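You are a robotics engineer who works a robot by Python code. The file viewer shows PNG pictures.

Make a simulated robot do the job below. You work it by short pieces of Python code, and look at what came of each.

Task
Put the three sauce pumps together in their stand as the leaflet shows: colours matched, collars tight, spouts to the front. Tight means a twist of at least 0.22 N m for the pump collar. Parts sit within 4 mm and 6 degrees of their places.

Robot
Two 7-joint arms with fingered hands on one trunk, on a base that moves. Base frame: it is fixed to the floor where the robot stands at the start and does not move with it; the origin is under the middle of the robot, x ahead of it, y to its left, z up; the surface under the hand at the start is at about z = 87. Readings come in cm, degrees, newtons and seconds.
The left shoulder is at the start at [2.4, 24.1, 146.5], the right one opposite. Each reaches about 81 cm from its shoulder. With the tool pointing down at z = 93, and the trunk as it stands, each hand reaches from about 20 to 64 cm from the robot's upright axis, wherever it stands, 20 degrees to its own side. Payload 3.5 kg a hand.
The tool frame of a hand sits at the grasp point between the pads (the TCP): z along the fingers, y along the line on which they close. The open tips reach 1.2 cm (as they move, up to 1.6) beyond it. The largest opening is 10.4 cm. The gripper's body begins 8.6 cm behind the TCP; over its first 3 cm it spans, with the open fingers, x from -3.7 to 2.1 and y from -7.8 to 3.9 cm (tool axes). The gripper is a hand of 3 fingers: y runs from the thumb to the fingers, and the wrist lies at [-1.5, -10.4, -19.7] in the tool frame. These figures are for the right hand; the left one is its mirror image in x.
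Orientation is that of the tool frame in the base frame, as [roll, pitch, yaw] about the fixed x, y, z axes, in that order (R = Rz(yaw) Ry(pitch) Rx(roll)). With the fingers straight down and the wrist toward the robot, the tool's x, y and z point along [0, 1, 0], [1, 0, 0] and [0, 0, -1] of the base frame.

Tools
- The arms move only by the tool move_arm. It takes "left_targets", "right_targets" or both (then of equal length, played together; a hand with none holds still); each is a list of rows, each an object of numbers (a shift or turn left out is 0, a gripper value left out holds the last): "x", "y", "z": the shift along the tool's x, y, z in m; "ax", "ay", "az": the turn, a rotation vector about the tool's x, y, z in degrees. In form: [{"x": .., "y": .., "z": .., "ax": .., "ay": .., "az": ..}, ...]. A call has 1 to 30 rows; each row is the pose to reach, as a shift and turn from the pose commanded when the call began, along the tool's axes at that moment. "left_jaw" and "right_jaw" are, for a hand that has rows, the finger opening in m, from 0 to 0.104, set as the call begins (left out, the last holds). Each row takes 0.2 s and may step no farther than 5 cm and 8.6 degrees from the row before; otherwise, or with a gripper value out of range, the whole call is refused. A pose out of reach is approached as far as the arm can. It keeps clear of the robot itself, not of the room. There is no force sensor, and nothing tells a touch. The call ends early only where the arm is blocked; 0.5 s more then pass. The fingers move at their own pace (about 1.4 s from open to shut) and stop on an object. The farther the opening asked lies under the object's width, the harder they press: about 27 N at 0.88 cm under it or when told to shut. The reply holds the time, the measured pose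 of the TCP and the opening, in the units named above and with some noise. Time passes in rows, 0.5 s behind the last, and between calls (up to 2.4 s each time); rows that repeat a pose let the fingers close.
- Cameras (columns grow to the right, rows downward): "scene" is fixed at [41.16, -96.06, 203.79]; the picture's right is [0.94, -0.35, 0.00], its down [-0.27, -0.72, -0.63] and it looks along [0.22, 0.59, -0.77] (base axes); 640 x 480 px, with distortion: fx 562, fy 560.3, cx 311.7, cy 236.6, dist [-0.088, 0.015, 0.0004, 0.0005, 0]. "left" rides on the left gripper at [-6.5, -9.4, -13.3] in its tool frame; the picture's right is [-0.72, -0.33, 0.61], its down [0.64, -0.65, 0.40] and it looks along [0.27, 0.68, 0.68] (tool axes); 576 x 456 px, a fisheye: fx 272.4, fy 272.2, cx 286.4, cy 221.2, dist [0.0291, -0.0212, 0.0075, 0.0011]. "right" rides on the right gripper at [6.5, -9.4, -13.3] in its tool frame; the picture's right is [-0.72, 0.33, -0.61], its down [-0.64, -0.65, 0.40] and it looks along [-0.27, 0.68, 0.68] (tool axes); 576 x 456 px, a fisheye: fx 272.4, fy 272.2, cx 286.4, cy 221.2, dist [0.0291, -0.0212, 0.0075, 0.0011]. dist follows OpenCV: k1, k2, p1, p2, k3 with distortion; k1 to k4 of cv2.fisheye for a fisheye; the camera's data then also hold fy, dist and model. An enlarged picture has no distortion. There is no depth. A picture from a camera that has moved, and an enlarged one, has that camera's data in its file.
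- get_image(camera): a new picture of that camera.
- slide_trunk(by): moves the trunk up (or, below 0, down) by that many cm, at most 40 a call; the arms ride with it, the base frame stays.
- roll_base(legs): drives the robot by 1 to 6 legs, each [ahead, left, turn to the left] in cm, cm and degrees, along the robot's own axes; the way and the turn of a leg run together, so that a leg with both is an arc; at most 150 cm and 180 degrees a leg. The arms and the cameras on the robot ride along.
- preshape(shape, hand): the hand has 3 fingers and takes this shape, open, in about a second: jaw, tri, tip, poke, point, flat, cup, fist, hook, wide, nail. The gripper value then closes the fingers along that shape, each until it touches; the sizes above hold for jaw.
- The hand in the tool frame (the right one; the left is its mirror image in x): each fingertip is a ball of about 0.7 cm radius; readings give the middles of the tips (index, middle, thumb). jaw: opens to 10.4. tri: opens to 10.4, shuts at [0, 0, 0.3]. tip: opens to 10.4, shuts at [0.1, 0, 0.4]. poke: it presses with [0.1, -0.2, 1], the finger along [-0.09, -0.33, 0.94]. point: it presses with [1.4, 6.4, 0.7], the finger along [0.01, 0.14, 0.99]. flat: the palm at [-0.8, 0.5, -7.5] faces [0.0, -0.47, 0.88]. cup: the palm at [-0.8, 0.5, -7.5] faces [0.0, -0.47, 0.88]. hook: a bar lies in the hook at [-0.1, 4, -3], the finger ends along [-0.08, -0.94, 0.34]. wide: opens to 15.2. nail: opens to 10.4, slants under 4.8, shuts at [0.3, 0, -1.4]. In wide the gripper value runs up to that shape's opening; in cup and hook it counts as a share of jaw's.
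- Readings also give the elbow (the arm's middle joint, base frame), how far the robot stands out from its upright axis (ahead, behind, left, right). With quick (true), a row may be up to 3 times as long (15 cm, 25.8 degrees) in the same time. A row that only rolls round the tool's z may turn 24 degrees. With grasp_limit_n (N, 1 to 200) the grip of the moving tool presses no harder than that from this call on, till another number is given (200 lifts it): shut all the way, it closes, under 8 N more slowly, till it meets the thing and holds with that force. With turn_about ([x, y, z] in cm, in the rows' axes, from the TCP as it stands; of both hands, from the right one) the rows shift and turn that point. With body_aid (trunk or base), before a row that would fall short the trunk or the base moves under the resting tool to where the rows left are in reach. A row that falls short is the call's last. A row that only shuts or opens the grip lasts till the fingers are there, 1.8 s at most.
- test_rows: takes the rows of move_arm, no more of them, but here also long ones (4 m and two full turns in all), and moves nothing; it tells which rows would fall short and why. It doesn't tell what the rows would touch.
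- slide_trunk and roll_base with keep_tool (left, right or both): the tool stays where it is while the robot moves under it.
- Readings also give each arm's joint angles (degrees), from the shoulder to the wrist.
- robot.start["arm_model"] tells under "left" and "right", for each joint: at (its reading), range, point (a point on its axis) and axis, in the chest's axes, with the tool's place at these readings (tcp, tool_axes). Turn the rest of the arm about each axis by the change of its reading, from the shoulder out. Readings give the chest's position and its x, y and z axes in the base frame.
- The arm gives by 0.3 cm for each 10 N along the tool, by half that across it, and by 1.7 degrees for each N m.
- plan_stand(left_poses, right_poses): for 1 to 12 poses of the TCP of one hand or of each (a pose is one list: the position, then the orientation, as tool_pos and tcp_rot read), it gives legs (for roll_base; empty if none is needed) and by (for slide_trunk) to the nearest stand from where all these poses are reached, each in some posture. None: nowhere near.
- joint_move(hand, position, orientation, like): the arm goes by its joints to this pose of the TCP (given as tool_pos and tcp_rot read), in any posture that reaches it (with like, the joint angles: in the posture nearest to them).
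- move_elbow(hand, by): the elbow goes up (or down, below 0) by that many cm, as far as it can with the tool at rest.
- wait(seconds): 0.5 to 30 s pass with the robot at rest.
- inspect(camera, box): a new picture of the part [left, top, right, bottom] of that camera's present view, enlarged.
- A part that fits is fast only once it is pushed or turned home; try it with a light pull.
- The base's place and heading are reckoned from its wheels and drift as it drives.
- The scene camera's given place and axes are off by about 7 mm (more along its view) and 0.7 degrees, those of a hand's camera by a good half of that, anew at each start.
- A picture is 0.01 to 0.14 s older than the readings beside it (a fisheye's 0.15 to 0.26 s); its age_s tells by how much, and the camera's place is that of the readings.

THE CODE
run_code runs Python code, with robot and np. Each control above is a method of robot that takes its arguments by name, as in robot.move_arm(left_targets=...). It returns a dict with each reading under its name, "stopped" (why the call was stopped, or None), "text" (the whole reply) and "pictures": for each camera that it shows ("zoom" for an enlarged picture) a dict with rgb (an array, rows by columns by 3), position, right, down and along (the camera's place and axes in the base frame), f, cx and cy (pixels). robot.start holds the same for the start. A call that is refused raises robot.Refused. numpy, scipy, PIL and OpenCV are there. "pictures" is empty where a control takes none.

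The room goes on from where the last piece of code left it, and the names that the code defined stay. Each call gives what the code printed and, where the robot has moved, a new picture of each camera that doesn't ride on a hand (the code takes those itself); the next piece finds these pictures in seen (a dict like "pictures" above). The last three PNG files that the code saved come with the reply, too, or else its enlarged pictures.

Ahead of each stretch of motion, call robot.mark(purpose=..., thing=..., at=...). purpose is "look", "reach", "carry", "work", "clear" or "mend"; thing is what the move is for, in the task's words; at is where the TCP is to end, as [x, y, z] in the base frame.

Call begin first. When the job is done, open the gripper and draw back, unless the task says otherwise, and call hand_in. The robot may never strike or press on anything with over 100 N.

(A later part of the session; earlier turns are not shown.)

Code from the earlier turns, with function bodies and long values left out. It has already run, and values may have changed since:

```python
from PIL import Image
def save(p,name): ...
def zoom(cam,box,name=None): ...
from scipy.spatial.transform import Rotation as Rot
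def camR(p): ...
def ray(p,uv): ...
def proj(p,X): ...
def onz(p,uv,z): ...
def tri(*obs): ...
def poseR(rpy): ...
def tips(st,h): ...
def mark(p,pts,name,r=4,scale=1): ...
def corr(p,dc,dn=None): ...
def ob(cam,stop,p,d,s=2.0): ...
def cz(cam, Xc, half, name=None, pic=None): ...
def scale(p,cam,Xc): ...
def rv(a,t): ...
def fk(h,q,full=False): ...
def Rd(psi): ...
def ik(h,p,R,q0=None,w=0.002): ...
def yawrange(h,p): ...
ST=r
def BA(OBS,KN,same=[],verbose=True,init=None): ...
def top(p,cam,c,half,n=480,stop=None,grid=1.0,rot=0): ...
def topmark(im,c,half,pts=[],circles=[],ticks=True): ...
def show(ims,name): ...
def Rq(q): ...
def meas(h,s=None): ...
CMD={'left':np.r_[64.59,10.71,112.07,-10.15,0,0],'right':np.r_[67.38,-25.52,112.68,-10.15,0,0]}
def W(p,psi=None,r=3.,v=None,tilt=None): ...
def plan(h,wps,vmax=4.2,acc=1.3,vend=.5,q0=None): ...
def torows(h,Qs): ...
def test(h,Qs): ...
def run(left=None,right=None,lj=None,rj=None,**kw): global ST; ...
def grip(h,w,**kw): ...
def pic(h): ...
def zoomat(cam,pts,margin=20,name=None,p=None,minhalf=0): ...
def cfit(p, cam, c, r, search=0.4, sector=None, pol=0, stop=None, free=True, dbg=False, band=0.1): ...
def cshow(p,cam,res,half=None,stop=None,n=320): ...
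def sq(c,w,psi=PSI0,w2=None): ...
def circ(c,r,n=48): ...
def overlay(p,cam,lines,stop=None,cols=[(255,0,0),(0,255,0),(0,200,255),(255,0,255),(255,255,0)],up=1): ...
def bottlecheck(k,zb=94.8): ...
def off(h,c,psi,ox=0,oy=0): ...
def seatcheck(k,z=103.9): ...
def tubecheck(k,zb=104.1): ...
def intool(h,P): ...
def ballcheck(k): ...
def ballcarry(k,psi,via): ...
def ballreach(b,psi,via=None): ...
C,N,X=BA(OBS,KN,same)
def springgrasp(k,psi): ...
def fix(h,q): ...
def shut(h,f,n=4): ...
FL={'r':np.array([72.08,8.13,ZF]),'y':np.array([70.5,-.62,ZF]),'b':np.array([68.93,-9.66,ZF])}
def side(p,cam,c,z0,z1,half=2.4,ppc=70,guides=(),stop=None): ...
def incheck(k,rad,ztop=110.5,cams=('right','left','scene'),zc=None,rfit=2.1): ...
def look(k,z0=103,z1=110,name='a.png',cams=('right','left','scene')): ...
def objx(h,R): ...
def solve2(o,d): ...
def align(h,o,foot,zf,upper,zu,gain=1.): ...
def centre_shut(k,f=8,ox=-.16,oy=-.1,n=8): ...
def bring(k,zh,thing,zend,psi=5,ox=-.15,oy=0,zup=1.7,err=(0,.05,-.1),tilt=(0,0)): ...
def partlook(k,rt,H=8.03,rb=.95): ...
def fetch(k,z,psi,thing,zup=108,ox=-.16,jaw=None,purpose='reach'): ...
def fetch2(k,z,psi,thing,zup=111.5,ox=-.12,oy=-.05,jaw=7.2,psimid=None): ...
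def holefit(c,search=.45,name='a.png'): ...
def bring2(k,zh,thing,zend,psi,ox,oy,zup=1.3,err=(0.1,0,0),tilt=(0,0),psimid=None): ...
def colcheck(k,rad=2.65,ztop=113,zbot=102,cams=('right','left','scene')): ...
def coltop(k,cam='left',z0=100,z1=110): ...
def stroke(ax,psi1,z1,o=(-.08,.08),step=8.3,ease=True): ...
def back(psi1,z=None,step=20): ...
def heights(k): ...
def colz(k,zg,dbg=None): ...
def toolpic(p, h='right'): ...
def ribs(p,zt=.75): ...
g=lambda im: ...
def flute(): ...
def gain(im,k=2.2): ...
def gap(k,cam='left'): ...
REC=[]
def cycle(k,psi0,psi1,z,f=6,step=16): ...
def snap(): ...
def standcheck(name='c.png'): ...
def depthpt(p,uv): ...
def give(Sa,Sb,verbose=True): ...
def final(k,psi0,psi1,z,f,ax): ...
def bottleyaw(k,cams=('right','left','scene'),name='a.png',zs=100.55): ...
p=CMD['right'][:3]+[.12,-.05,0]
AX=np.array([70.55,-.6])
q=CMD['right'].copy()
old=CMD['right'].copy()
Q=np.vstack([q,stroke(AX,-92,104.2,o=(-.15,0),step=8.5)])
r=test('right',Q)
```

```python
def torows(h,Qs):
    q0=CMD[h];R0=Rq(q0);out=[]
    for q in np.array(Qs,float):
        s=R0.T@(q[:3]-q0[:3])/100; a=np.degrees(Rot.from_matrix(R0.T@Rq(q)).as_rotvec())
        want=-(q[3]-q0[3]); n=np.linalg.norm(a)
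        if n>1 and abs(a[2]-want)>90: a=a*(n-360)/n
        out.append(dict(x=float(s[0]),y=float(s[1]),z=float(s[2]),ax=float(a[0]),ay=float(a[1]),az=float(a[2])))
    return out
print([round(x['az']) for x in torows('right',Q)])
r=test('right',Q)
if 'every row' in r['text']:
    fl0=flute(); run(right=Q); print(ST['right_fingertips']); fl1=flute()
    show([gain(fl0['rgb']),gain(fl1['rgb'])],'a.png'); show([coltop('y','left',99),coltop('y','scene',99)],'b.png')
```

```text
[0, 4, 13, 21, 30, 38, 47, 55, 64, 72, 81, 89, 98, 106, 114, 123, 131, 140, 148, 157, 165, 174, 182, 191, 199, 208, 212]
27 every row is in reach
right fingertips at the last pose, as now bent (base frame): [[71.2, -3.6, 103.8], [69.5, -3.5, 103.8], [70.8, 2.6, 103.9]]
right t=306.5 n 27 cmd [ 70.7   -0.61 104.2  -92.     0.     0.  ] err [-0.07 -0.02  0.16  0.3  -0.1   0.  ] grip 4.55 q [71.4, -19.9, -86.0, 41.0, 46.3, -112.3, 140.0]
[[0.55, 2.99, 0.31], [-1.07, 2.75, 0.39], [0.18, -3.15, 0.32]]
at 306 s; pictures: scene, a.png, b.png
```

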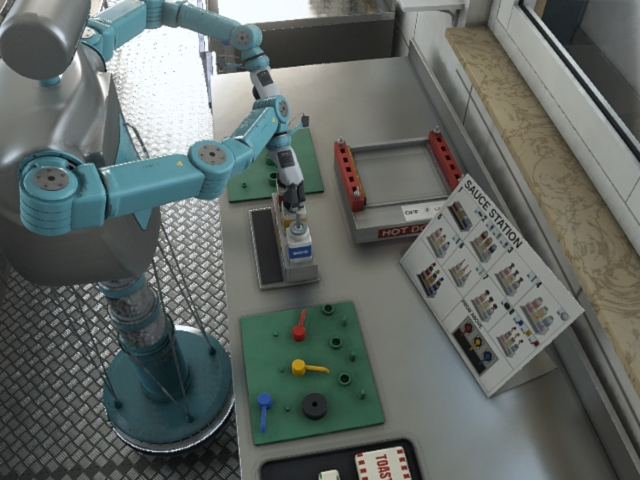

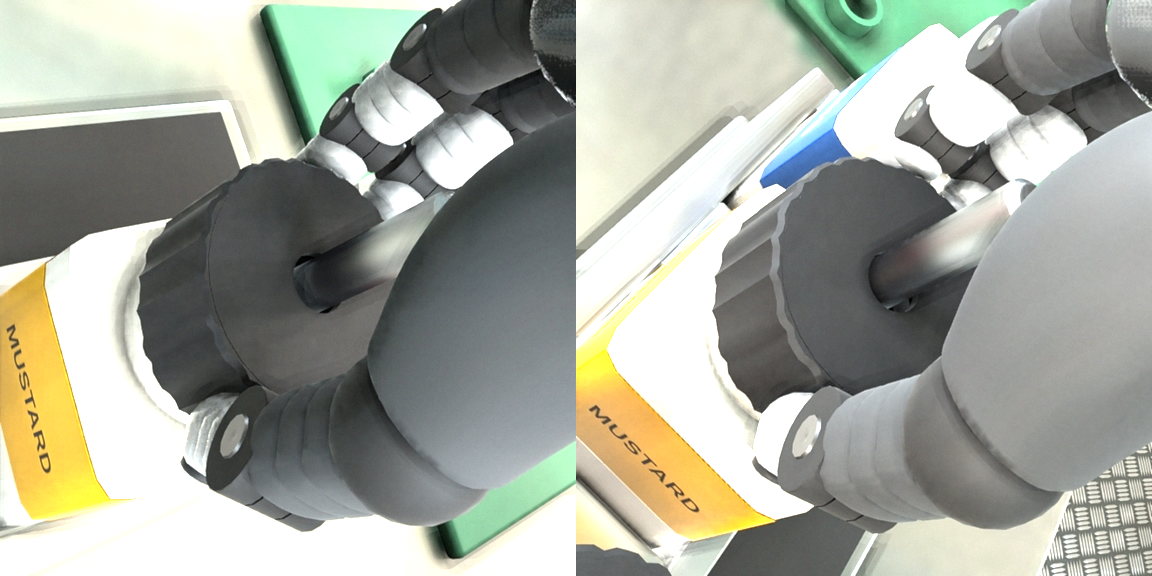

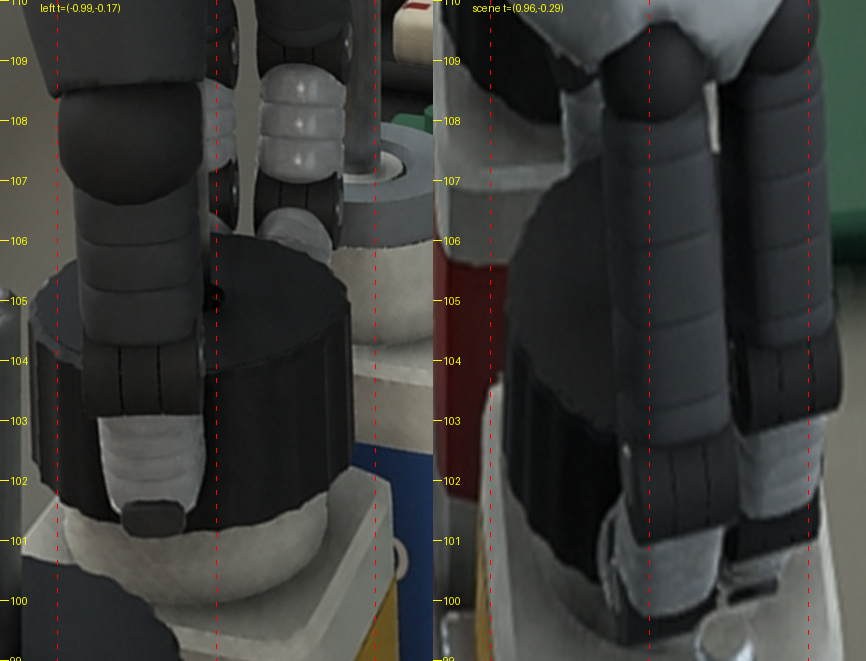

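```python
def gap(k,cam='left',z0=98.5,z1=103):
    c=FL[k]; p=zoomat(cam,[np.r_[c[:2],99],np.r_[c[:2],103]],30); im,t,raw=side(p,cam,c,z0,z1,half=3.4,ppc=100); return im
def cycle(k,psi0,psi1,z,f=6,step=19,jaw=6.4):
    if ST['right_grip_width']<6: grip('right',jaw)
    Q=back(psi0,step=22); r=robot.test_rows(right_targets=torows('right',Q))
    if 'every row' not in r['text']: print(r['text']); return False
    run(right=Q)
    q=CMD['right'].copy(); q[:2]=AX; q[2]=z
    run(right=np.array([q]*5),rj=0,grasp_limit_n=f)
    for i in range(3):
        if ST['right_grip_width']<5.0: break
        run(right=np.array([q]*2))
    Q=back(psi1,step=step); r=robot.test_rows(right_targets=torows('right',Q))
    if 'every row' not in r['text']: print(r['text']); return False
    run(right=Q); ft=np.array(ST['right_fingertips']); print(ft.tolist()); REC.append(gap(k))
    return abs(ft[2,0])<.3 and not ST['stopped']
REC=[gap('y')]
for z in (104.2,104.05,103.9):
    if not cycle('y',120,-85,z): break
Image.fromarray(np.vstack([np.hstack(REC[:2]),np.hstack((REC+[REC[-1]]*3)[2:4])])).save('b.png')
```

```text
right t=307.6 n 1 cmd [ 70.7   -0.61 104.2  -92.     0.     0.  ] err [ 0.   -0.09  0.08  0.3  -0.   -0.1 ] grip 6.25 q [71.2, -19.6, -86.1, 41.4, 46.3, -112.2, 140.3]
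right t=310.7 n 11 cmd [ 70.7   -0.61 104.2  120.     0.     0.  ] err [-0.06 -0.05 -0.09  0.3   0.17  0.1 ] grip 6.25 q [75.6, -3.0, -86.4, 33.7, 114.6, -83.2, -99.0]
right t=312.1 n 5 cmd [ 70.55  -0.6  104.2  120.     0.     0.  ] err [ 0.04 -0.08 -0.03 -0.   -0.04 -0.14] grip 4.7 q [75.6, -2.2, -86.5, 35.3, 114.4, -82.7, -98.1]
right t=315.1 n 12 cmd [ 70.55  -0.6  104.2  -85.     0.     0.  ] err [-0.06 -0.09 -0.02 -0.2  -0.22  0.18] grip 4.54 q [71.7, -16.6, -89.0, 48.6, 47.2, -111.3, 138.4]
[[0.59, 3.13, 0.38], [-1.06, 2.87, 0.47], [0.06, -3.21, 0.24]]
right t=316.2 n 1 cmd [ 70.55  -0.6  104.2  -85.     0.     0.  ] err [ 0.    0.11 -0.1  -0.1  -0.   -0.  ] grip 6.49 q [71.6, -16.5, -89.0, 48.8, 47.1, -111.1, 138.3]
right t=319.2 n 11 cmd [ 70.55  -0.6  104.2  120.     0.     0.  ] err [-0.01 -0.04 -0.1   0.1   0.17  0.1 ] grip 6.51 q [75.5, -2.3, -87.2, 35.2, 115.3, -82.3, -98.4]
right t=320.7 n 5 cmd [ 70.55  -0.6  104.05 120.     0.     0.  ] err [-0.04 -0.03  0.01  0.1  -0.14  0.04] grip 4.75 q [75.4, -2.6, -87.3, 34.6, 115.1, -82.3, -98.7]
right t=323.7 n 12 cmd [ 70.55  -0.6  104.05 -85.     0.     0.  ] err [-0.12 -0.13 -0.05  0.   -0.   -0.  ] grip 4.54 q [70.3, -16.3, -86.9, 49.2, 44.4, -112.1, 137.7]
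[[0.64, 3.06, 0.38], [-1.06, 2.79, 0.43], [0.04, -3.34, 0.37]]
right t=324.9 n 1 cmd [ 70.55  -0.6  104.05 -85.     0.     0.  ] err [-0.07 -0.12 -0.03 -0.1  -0.   -0.  ] grip 6.58 q [70.3, -16.3, -86.9, 49.1, 44.4, -112.0, 137.6]
right t=327.7 n 11 cmd [ 70.55  -0.6  104.05 120.     0.     0.  ] err [-0.13  0.02 -0.01 -0.1   0.4   0.11] grip 6.62 q [75.5, -2.0, -86.9, 35.4, 115.2, -82.3, -98.3]
right t=329.2 n 5 cmd [ 70.55  -0.6  103.9  120.     0.     0.  ] err [ 0.02 -0.11 -0.1  -0.2  -0.   -0.  ] grip 4.87 q [75.4, -2.1, -87.0, 35.1, 114.9, -82.2, -98.2]
right t=332.1 n 12 cmd [ 70.55  -0.6  103.9  -85.     0.     0.  ] err [-0.11 -0.03  0.    0.   -0.   -0.  ] grip 4.67 q [70.2, -16.2, -86.8, 49.5, 44.1, -112.1, 137.8]
[[0.58, 3.15, 0.42], [-1.15, 2.95, 0.35], [0.01, -3.33, 0.32]]
at 332 s; pictures: scene, b.png
```

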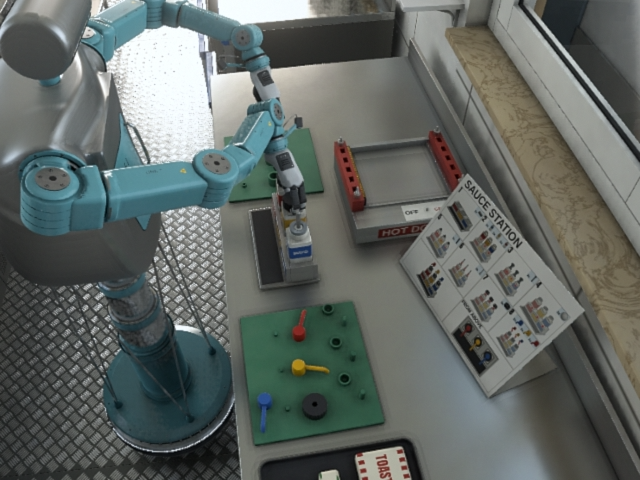

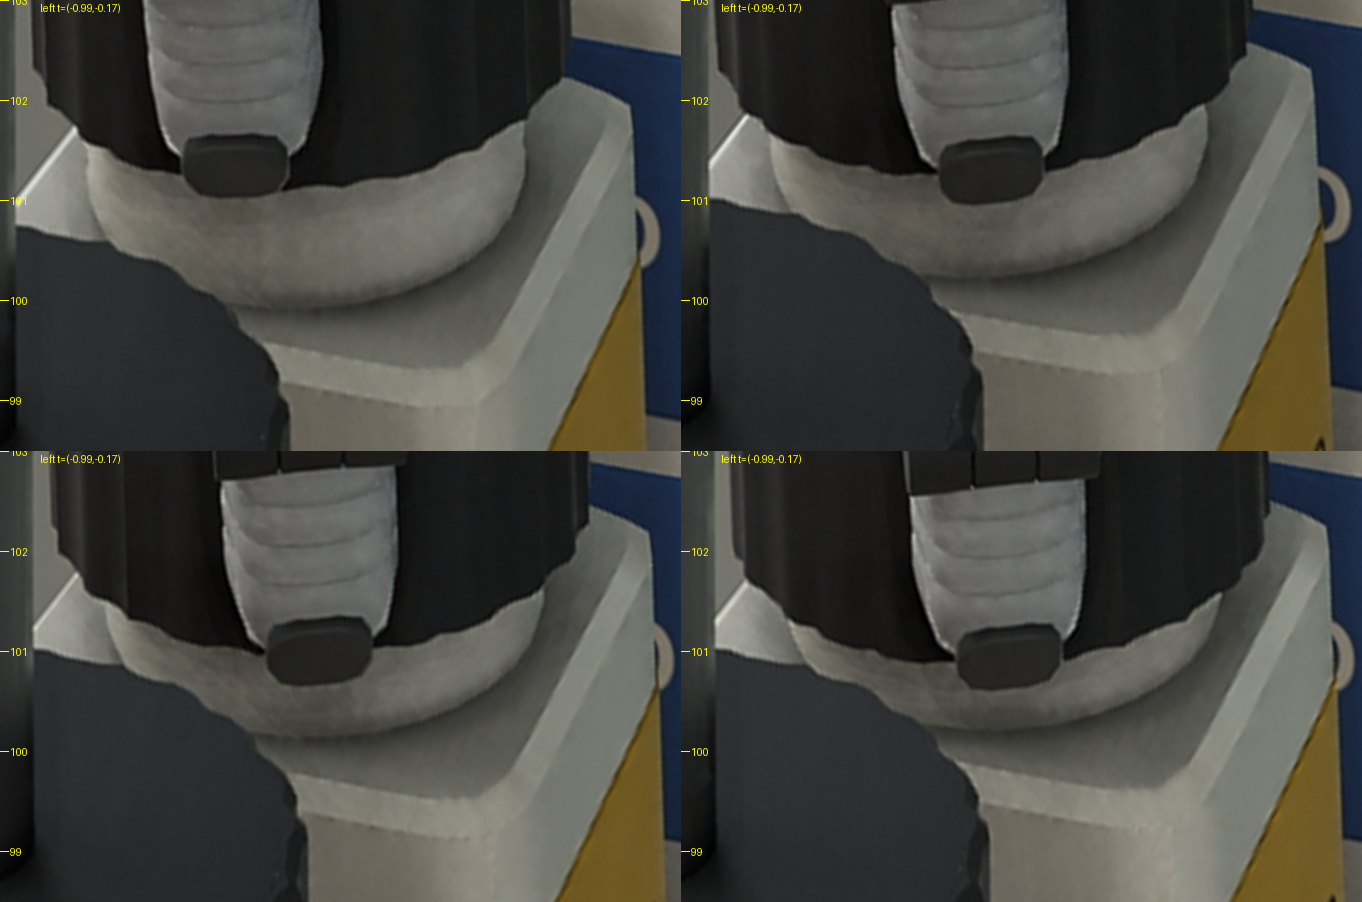

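```python
ok=cycle('y',120,-85,103.75)
def tighten(k,psi0,free,z,f=15,inc=25,maxpsi=-88):
    grip('right',6.4); run(right=back(psi0,step=22))
    q=CMD['right'].copy(); q[:2]=AX; q[2]=z
    run(right=np.array([q]*5),rj=0,grasp_limit_n=f); print(ST['right_fingertips'])
    run(right=back(psi0-free,step=12)); ft=np.array(ST['right_fingertips']); print(ft.tolist())
    while abs(ft[2,0])<.3 and CMD['right'][3]-inc>=maxpsi and not ST['stopped']:
        run(right=back(CMD['right'][3]-inc,step=8.5)); ft=np.array(ST['right_fingertips']); print(ft.tolist())
if ok:
    tighten('y',120,125,103.62,inc=30)
    Sa=snap(); g1=gap('y'); fb=flute()
    show([REC[-1],g1],'b.png'); show([gain(fb['rgb']),Sa['full']['rgb']],'a.png'); standcheck()
```

```text
right t=333.4 n 1 cmd [ 70.55  -0.6  103.9  -85.     0.     0.  ] err [-0.05  0.    0.01  0.    0.01 -0.1 ] grip 6.36 q [70.2, -16.2, -86.7, 49.6, 44.1, -112.3, 137.8]
right t=336.3 n 11 cmd [ 70.55  -0.6  103.9  120.     0.     0.  ] err [-0.13 -0.03 -0.08 -0.1   0.43  0.25] grip 6.4 q [75.4, -1.9, -86.9, 35.7, 115.2, -82.2, -98.1]
right t=337.8 n 5 cmd [ 70.55  -0.6  103.75 120.     0.     0.  ] err [-0.11  0.    0.01 -0.3  -0.05  0.09] grip 4.68 q [75.3, -2.0, -87.1, 35.6, 115.0, -81.9, -98.0]
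right t=341.0 n 12 cmd [ 70.55  -0.6  103.75 -85.     0.     0.  ] err [-0.15 -0.02 -0.01  0.   -0.2  -0.02] grip 4.53 q [70.9, -16.5, -88.5, 48.9, 46.0, -111.3, 138.1]
[[0.42, 3.09, 0.36], [-1.19, 2.87, 0.4], [0.02, -3.09, 0.29]]
right t=342.1 n 1 cmd [ 70.55  -0.6  103.75 -85.     0.     0.  ] err [-0.14 -0.02 -0.04  0.   -0.11  0.09] grip 6.52 q [70.9, -16.4, -88.4, 48.9, 46.0, -111.2, 138.0]
right t=345.1 n 11 cmd [ 70.55  -0.6  103.75 120.     0.     0.  ] err [-0.14 -0.03  0.01  0.2   0.21  0.24] grip 6.59 q [75.3, -2.6, -87.5, 34.3, 115.5, -82.4, -99.1]
right t=346.6 n 5 cmd [ 70.55  -0.6  103.62 120.     0.     0.  ] err [-0.18  0.   -0.03  0.1  -0.05  0.09] grip 4.57 q [75.2, -2.8, -87.6, 34.0, 115.4, -82.2, -99.1]
[[0.59, 2.88, 0.36], [-1.13, 2.69, 0.45], [0.06, -3.29, 0.31]]
right t=349.5 n 12 cmd [ 70.55  -0.6  103.62  -5.     0.     0.  ] err [ 0.11 -0.72 -0.08  0.3  -0.33 -0.37] grip 3.83 q [76.4, 13.1, -99.8, 95.4, 35.2, -75.1, 88.7]
[[0.55, 2.69, 0.43], [-1.07, 2.06, 0.26], [-0.5, -2.88, 0.27]]
at 349 s; pictures: scene, b.png, a.png, c.png
```

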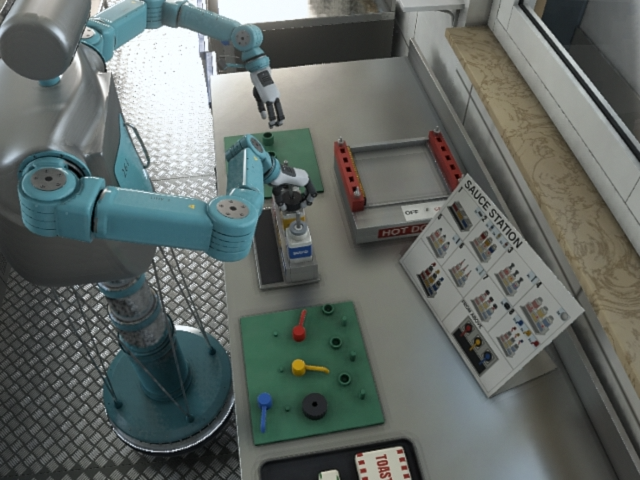

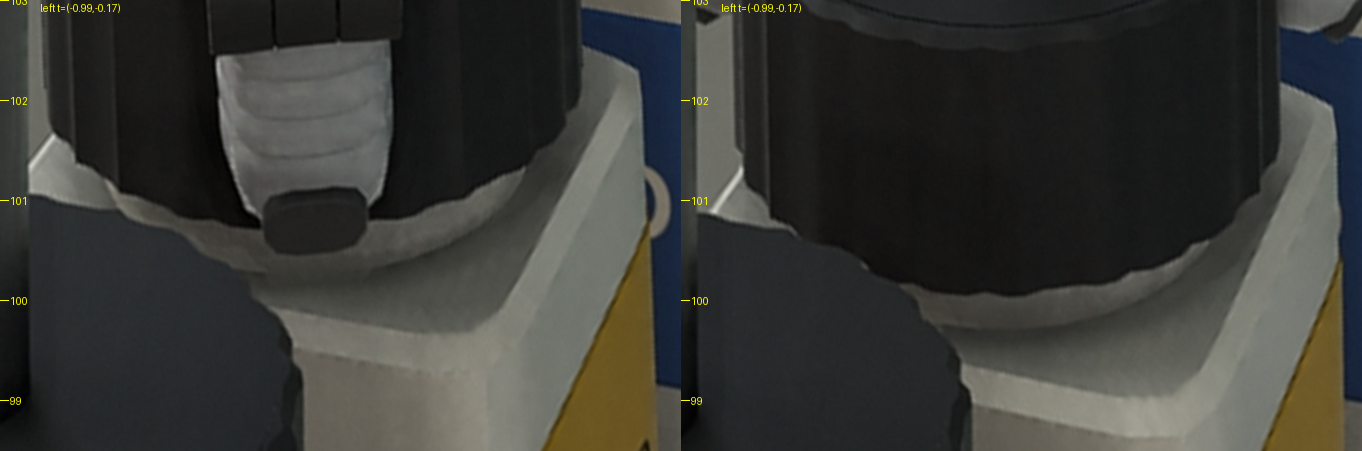

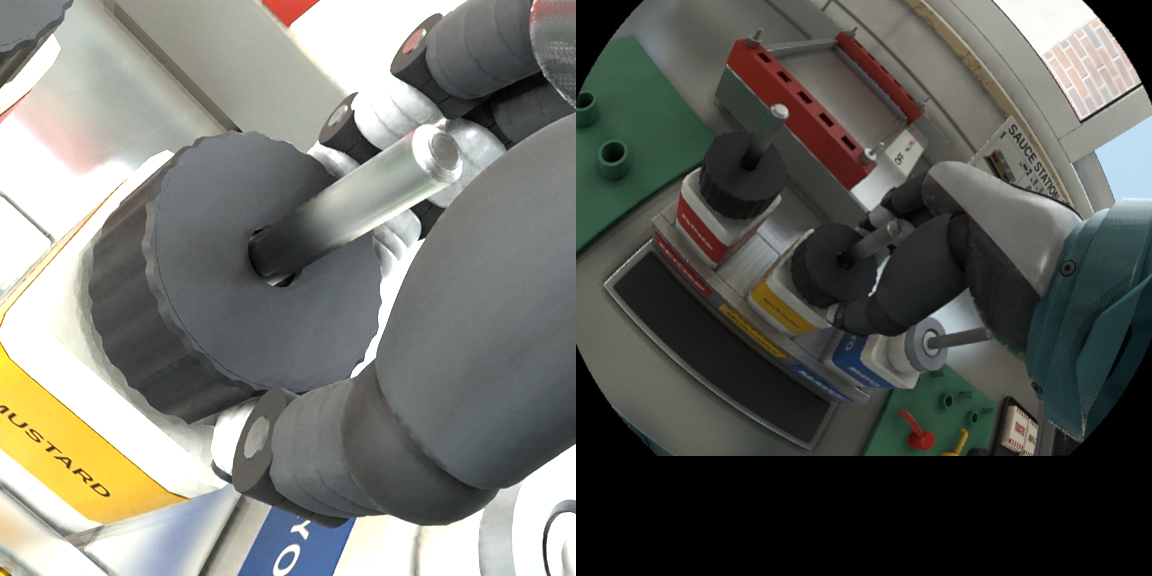

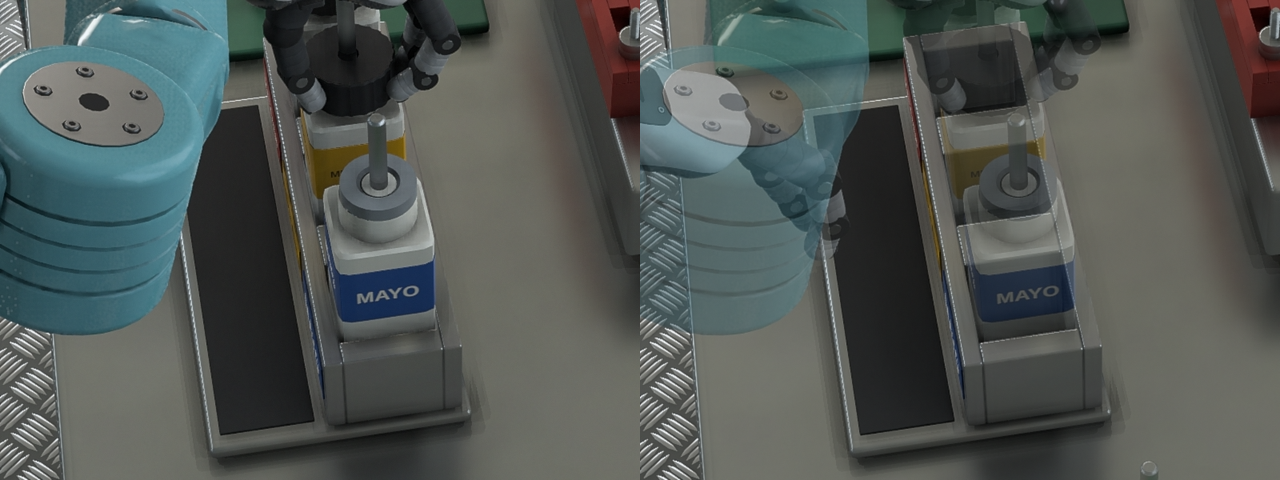

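```python
grip('right',6.6); Sb=snap(); gv=give(Sa,Sb); g0=gap('y')
f=cfit(flute(),'right',np.r_[AX,104.27],.6,search=.5,sector=(60,260),free=False,pol=1); print('hole',f[0],intool('right',f[0]))
g1,g2=final('y',-5,-29,103.62,15,AX)
Image.fromarray(np.vstack([g0[150:],g1[150:],g2[150:]])).save('b.png'); bottleyaw('y',name='c.png')
```

```text
right t=350.9 n 1 cmd [ 70.55  -0.6  103.62  -5.     0.     0.  ] err [ 0.09  0.05  0.03  0.1   0.09 -0.11] grip 6.57 q [76.2, 12.2, -99.6, 94.9, 35.5, -75.3, 89.1]
give: shift [ 0.04 -0.83 -0.02] turn [-0.04  0.08  0.58] n 87 rms 0.0138  => torque 0.34 Nm
hole [ 70.48  -0.69 104.27] [-0.16 -0.15 -0.62]
right t=352.8 n 5 cmd [ 70.55  -0.6  103.62  -5.     0.     0.  ] err [ 0.09  0.03  0.03  0.1  -0.01 -0.1 ] grip 4.39 q [76.2, 12.3, -99.6, 94.9, 35.5, -75.3, 89.0]
[[0.58, 2.92, 0.38], [-1.15, 2.85, 0.4], [0.04, -3.26, 0.31]]
right t=354.3 n 5 cmd [ 70.55  -0.6  103.62 -29.     0.     0.  ] err [ 0.13  0.34  0.02  1.3   0.13 -0.18] grip 4.28 q [73.9, 4.4, -96.6, 87.6, 36.2, -91.1, 105.6]
[[0.72, 2.6, 0.4], [-1.04, 3.01, 0.35], [-0.38, -3.18, 0.3]]
right t=355.5 n 1 cmd [ 70.55  -0.6  103.62 -29.     0.     0.  ] err [-0.02  0.07  0.01  0.   -0.18 -0.13] grip 6.43 q [73.7, 4.3, -96.5, 87.3, 36.4, -92.0, 106.2]
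give: shift [0.08 0.4  0.07] turn [ 0.25 -0.18  1.4 ] n 102 rms 0.0097  => torque 0.82 Nm
at 356 s; pictures: scene, a.png, b.png, c.png
```

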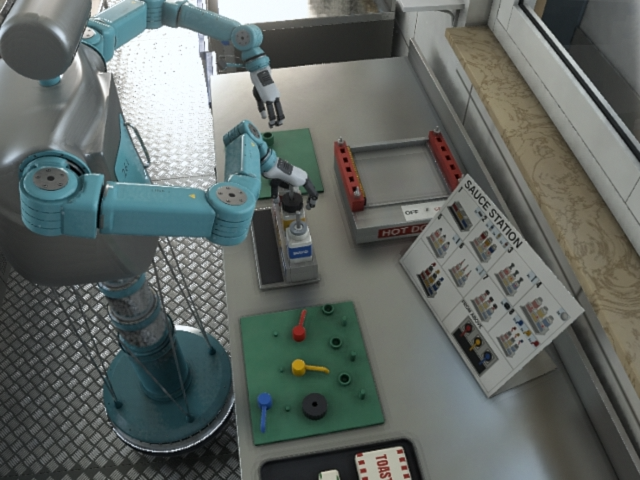

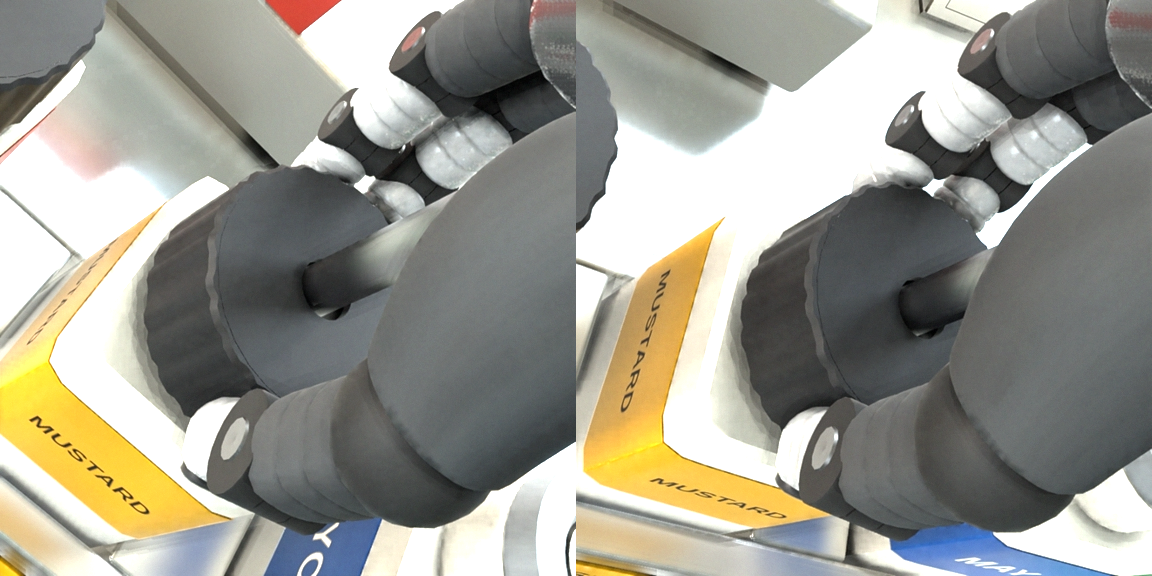

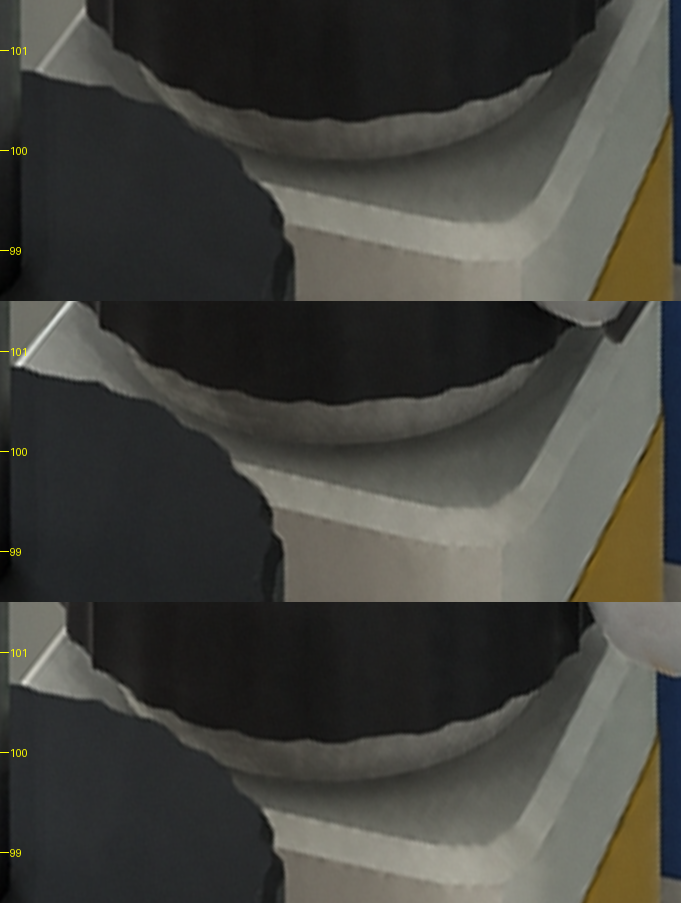

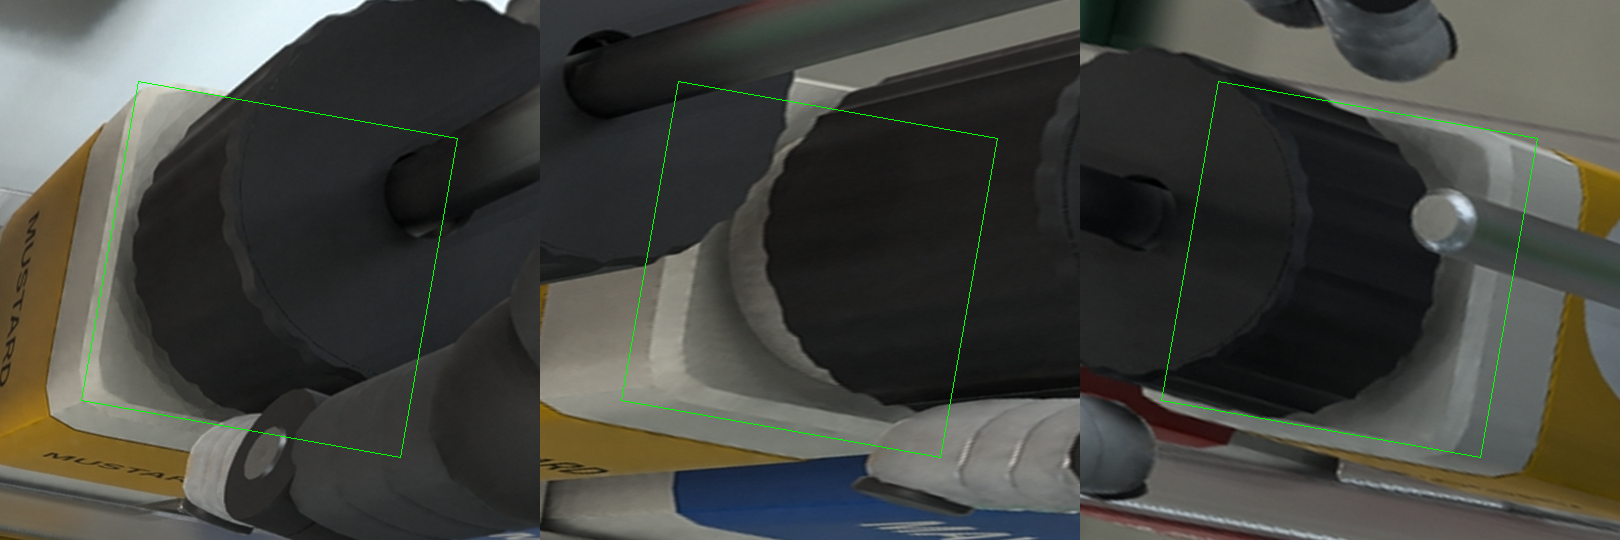

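```python
c=FL['b']; lo,hi=-120,160
angs=list(range(-40,lo-1,-10))+list(range(lo+20,100,30))+list(range(100,hi+1,10))
r=robot.test_rows(right_targets=torows('right',[[70.5,-.6,112,-29,0,0],[c[0],c[1],112,-29,0,0]]+[[c[0],c[1],104,a,0,0] for a in angs]))
print({i+3:a for i,a in enumerate(angs)}); print(r['text'][:260])
robot.mark(purpose='clear',thing='pump collar',at=[70.5,-.6,112])
if fetch2('cC',89.8,35,'pump collar',zup=112,ox=.08,oy=-.05,jaw=7.0,psimid=5): f=holefit(X['cC'])
```

```text
{3: -40, 4: -50, 5: -60, 6: -70, 7: -80, 8: -90, 9: -100, 10: -110, 11: -120, 12: -100, 13: -70, 14: -40, 15: -10, 16: 20, 17: 50, 18: 80, 19: 100, 20: 110, 21: 120, 22: 130, 23: 140, 24: 150, 25: 160}
right hand would fall short: row 25 (row 25: the arm is stretched; short by 0.2 cm and 5.0 degrees; the last pose is in reach with the trunk moved by -5.0 cm; with body_aid the robot looks for a place from which the rows are in reach)
right fingertips at the l
20 every row is in reach
right fingertips at the last pose, as now bent (base frame): [[62.1, -44.4, 89.4], [63.0, -45.8, 89.4], [55.8, -49.7, 89.5]]
right t=359.9 n 20 cmd [ 59.15 -47.21  89.8   35.     0.     0.  ] err [ 0.02 -0.01 -0.21  0.1   0.16  0.12] grip 6.85 q [52.4, 59.9, -89.6, 53.1, 146.0, -39.3, -91.0]
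in tool [ 0.1  -0.07 -0.73]
hole (array([ 58.81, -47.1 ,  90.32]), np.float64(0.5975220623239988), 0.0025001372069293204) in tool [ 0.31 -0.23 -0.73]
at 360 s; pictures: scene, a.png
```

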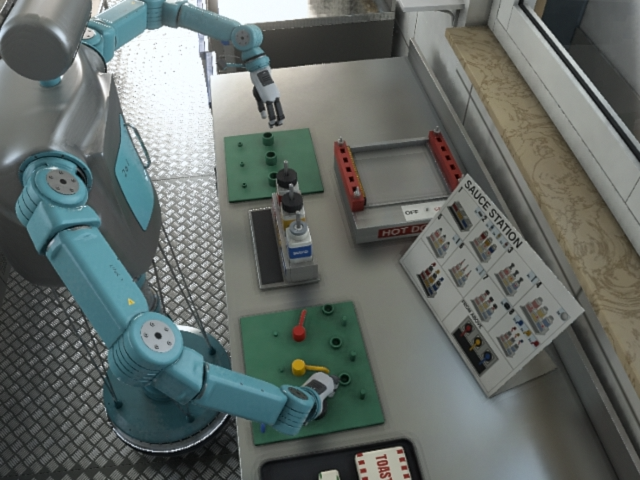

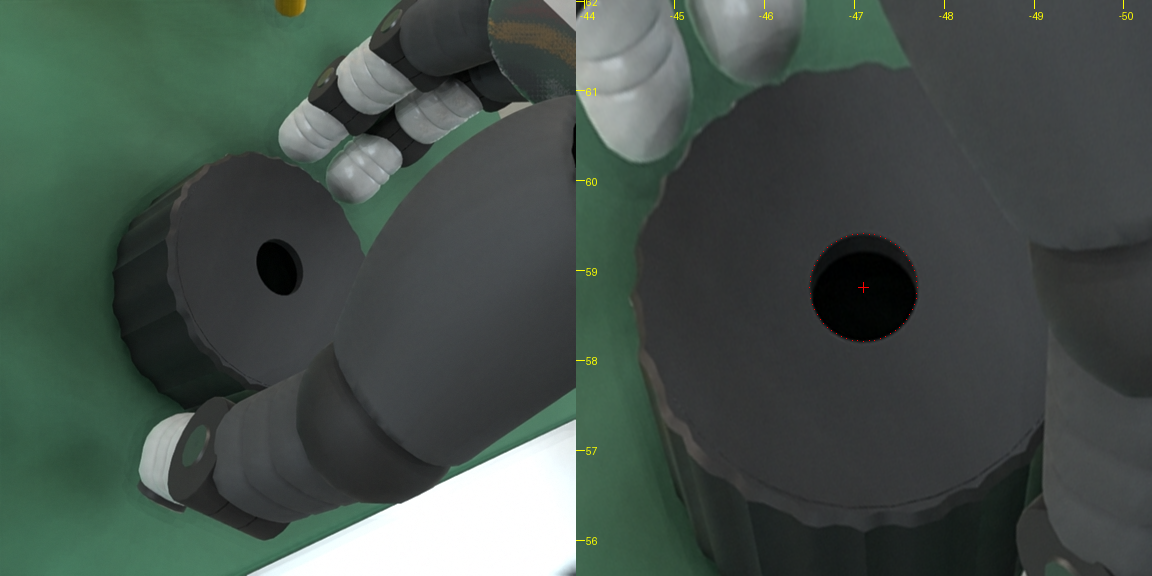

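```python
q=CMD['right'].copy(); q[:3]+=Rq(q)@[.22,-.05,0]
run(right=np.array([q]*6),rj=0,grasp_limit_n=10); print(ST['right_fingertips'],objx('right',3.3))
if ST['right_grip_width']<4.9 and bring2('b',111.55,'pump collar',104.5,140,.05,0,err=(0,-.05,-.05),psimid=90):
    m=meas('right'); f=holefit(m[:3]+[0,0,.66],name='b.png'); o=colcheck('b',cams=('right','left'))
```

```text
right t=361.6 n 6 cmd [ 58.98 -47.06  89.8   35.     0.     0.  ] err [ 0.07 -0.04 -0.18 -0.    0.3   0.09] grip 4.69 q [50.1, 60.4, -85.8, 54.1, 142.8, -39.3, -89.4]
[[0.66, 3.03, 0.4], [-1.07, 3.02, 0.39], [0.08, -3.22, 0.24]] [-0.19 -0.04  3.19]
19 every row is in reach
right fingertips at the last pose, as now bent (base frame): [[66.2, -8.1, 111.2], [67.3, -6.8, 111.2], [71.4, -11.6, 111.3]]
right t=366.0 n 19 cmd [ 68.96  -9.57 111.6  140.     0.     0.  ] err [-0.14 -0.06 -0.1   0.1  -0.06 -0.08] grip 4.5 q [83.5, 8.6, -86.9, 45.5, 116.9, -100.1, -111.5]
[[0.46, 3.0, 0.38], [-1.09, 2.91, 0.4], [0.09, -3.22, 0.35]]
hole (array([ 69.2 ,  -9.46, 112.16]), np.float64(0.5813232613334214), 0.001660715269896629) in tool [-0.37 -0.19 -0.66]
right flange [ 69.19  -9.78 104.  ] 0.009 t [0.96 0.29]
left flange [ 69.08  -9.34 104.  ] 0.01 t [-1.  -0.1]
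at 366 s; pictures: scene, b.png, a.png
```

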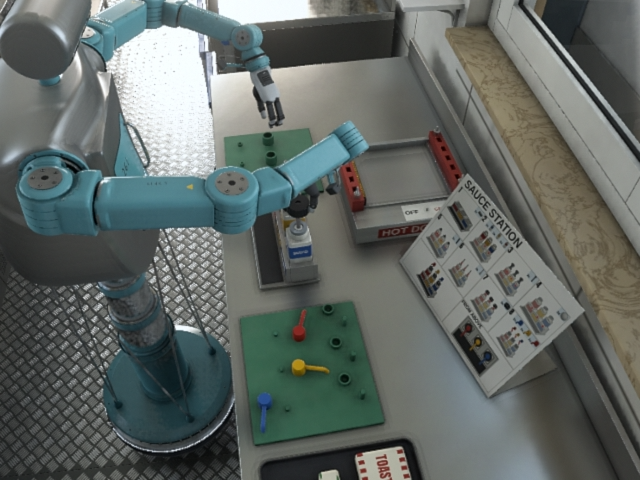

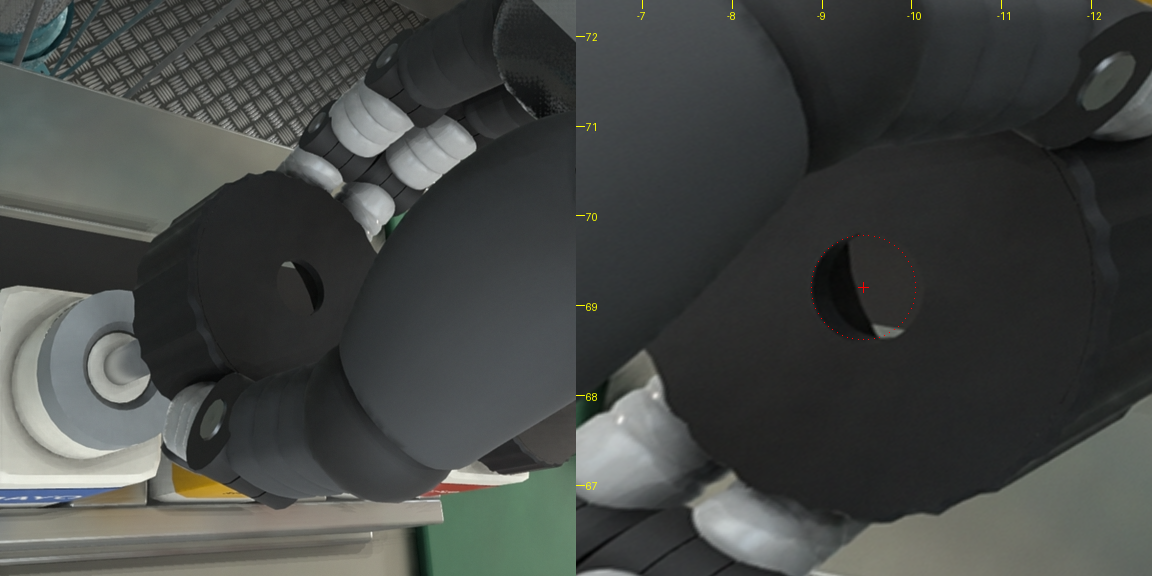

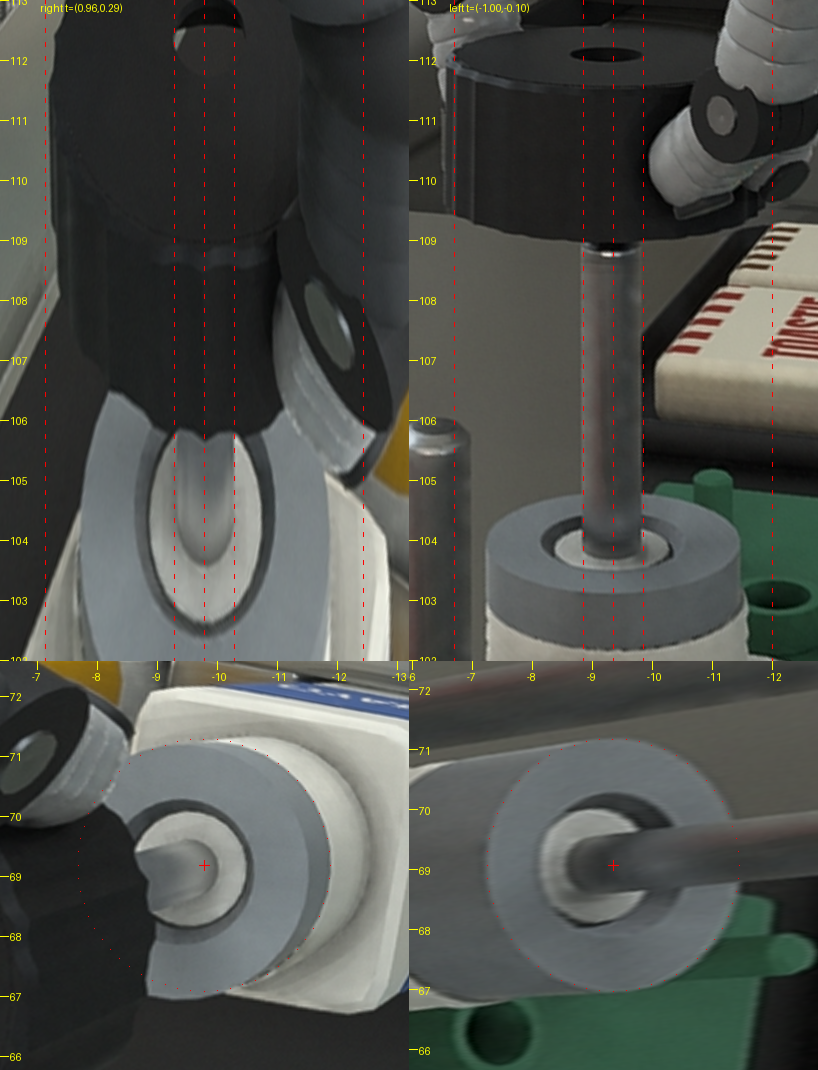

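```python
p=CMD['right'][:3]+[-.09,-.03,0]
run(right=plan('right',[W([p[0],p[1],110.8],v=.8,r=.2),W([p[0],p[1],109.3],v=1,r=0),W([p[0],p[1],108.0],v=.6,r=0),W([p[0],p[1],106.2],v=1.2,r=0),W([p[0],p[1],104.45],v=.5)]))
print(ST['right_fingertips']); show([gain(flute()['rgb']),coltop('b','left',99)],'b.png')
```

```text
right t=368.4 n 10 cmd [ 68.87  -9.6  104.45 140.     0.     0.  ] err [-0.05  0.04  0.2   0.1   0.    0.  ] grip 4.59 q [77.7, 4.1, -90.5, 35.5, 115.2, -96.2, -119.8]
[[0.46, 3.0, 0.38], [-1.18, 3.05, 0.33], [-0.08, -3.13, 0.27]]
at 369 s; pictures: scene, b.png
```

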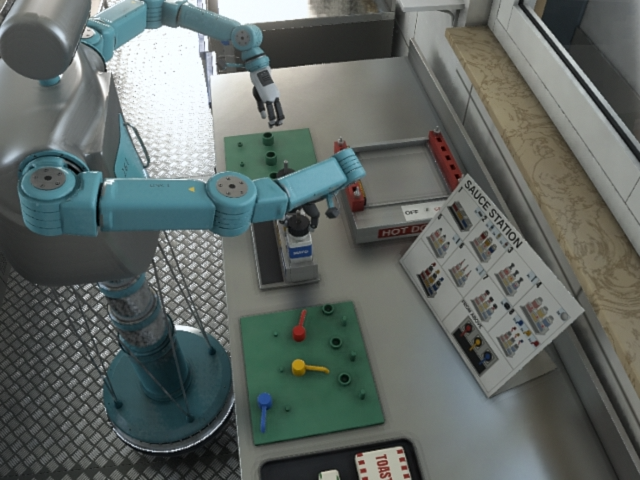

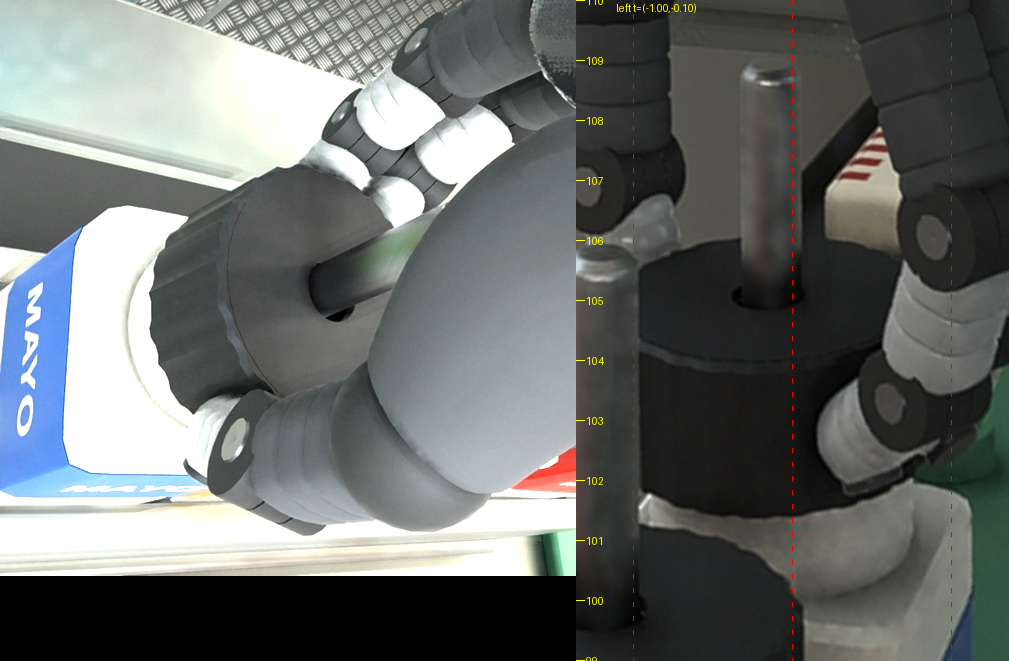

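```python
AX=np.array([68.9,-9.6])
robot.mark(purpose='work',thing='pump collar',at=[68.9,-9.6,103.7])
Q=stroke(AX,-103,104.3,o=(-.12,-.08),step=8.45); r=test('right',Q); print(len(Q))
def gap(k,cam='left',z0=98.5,z1=103):
    c=FL[k]; p=zoomat(cam,[np.r_[c[:2],99],np.r_[c[:2],103]],30); im,t,raw=side(p,cam,c,z0,z1,half=3.4,ppc=100); return im
if 'every row' in r['text']:
    REC=[gap('b')]; fl0=flute(); run(right=Q); print(ST['right_fingertips']); fl1=flute(); REC.append(gap('b'))
    show([gain(fl0['rgb']),gain(fl1['rgb'])],'a.png'); show(REC,'b.png')
```

```text
30 every row is in reach
right fingertips at the last pose, as now bent (base frame): [[68.8, -12.8, 103.9], [67.2, -12.4, 103.9], [69.7, -6.6, 104.0]]
30
right t=375.3 n 30 cmd [  69.    -9.7  104.3 -103.     0.     0. ] err [ 0.05  0.11  0.04 -0.1  -0.02 -0.1 ] grip 4.59 q [75.6, -1.2, -93.3, 61.7, 62.4, -114.0, 155.7]
[[0.61, 2.91, 0.32], [-1.06, 2.94, 0.41], [-0.06, -3.34, 0.32]]
at 375 s; pictures: scene, a.png, b.png
```

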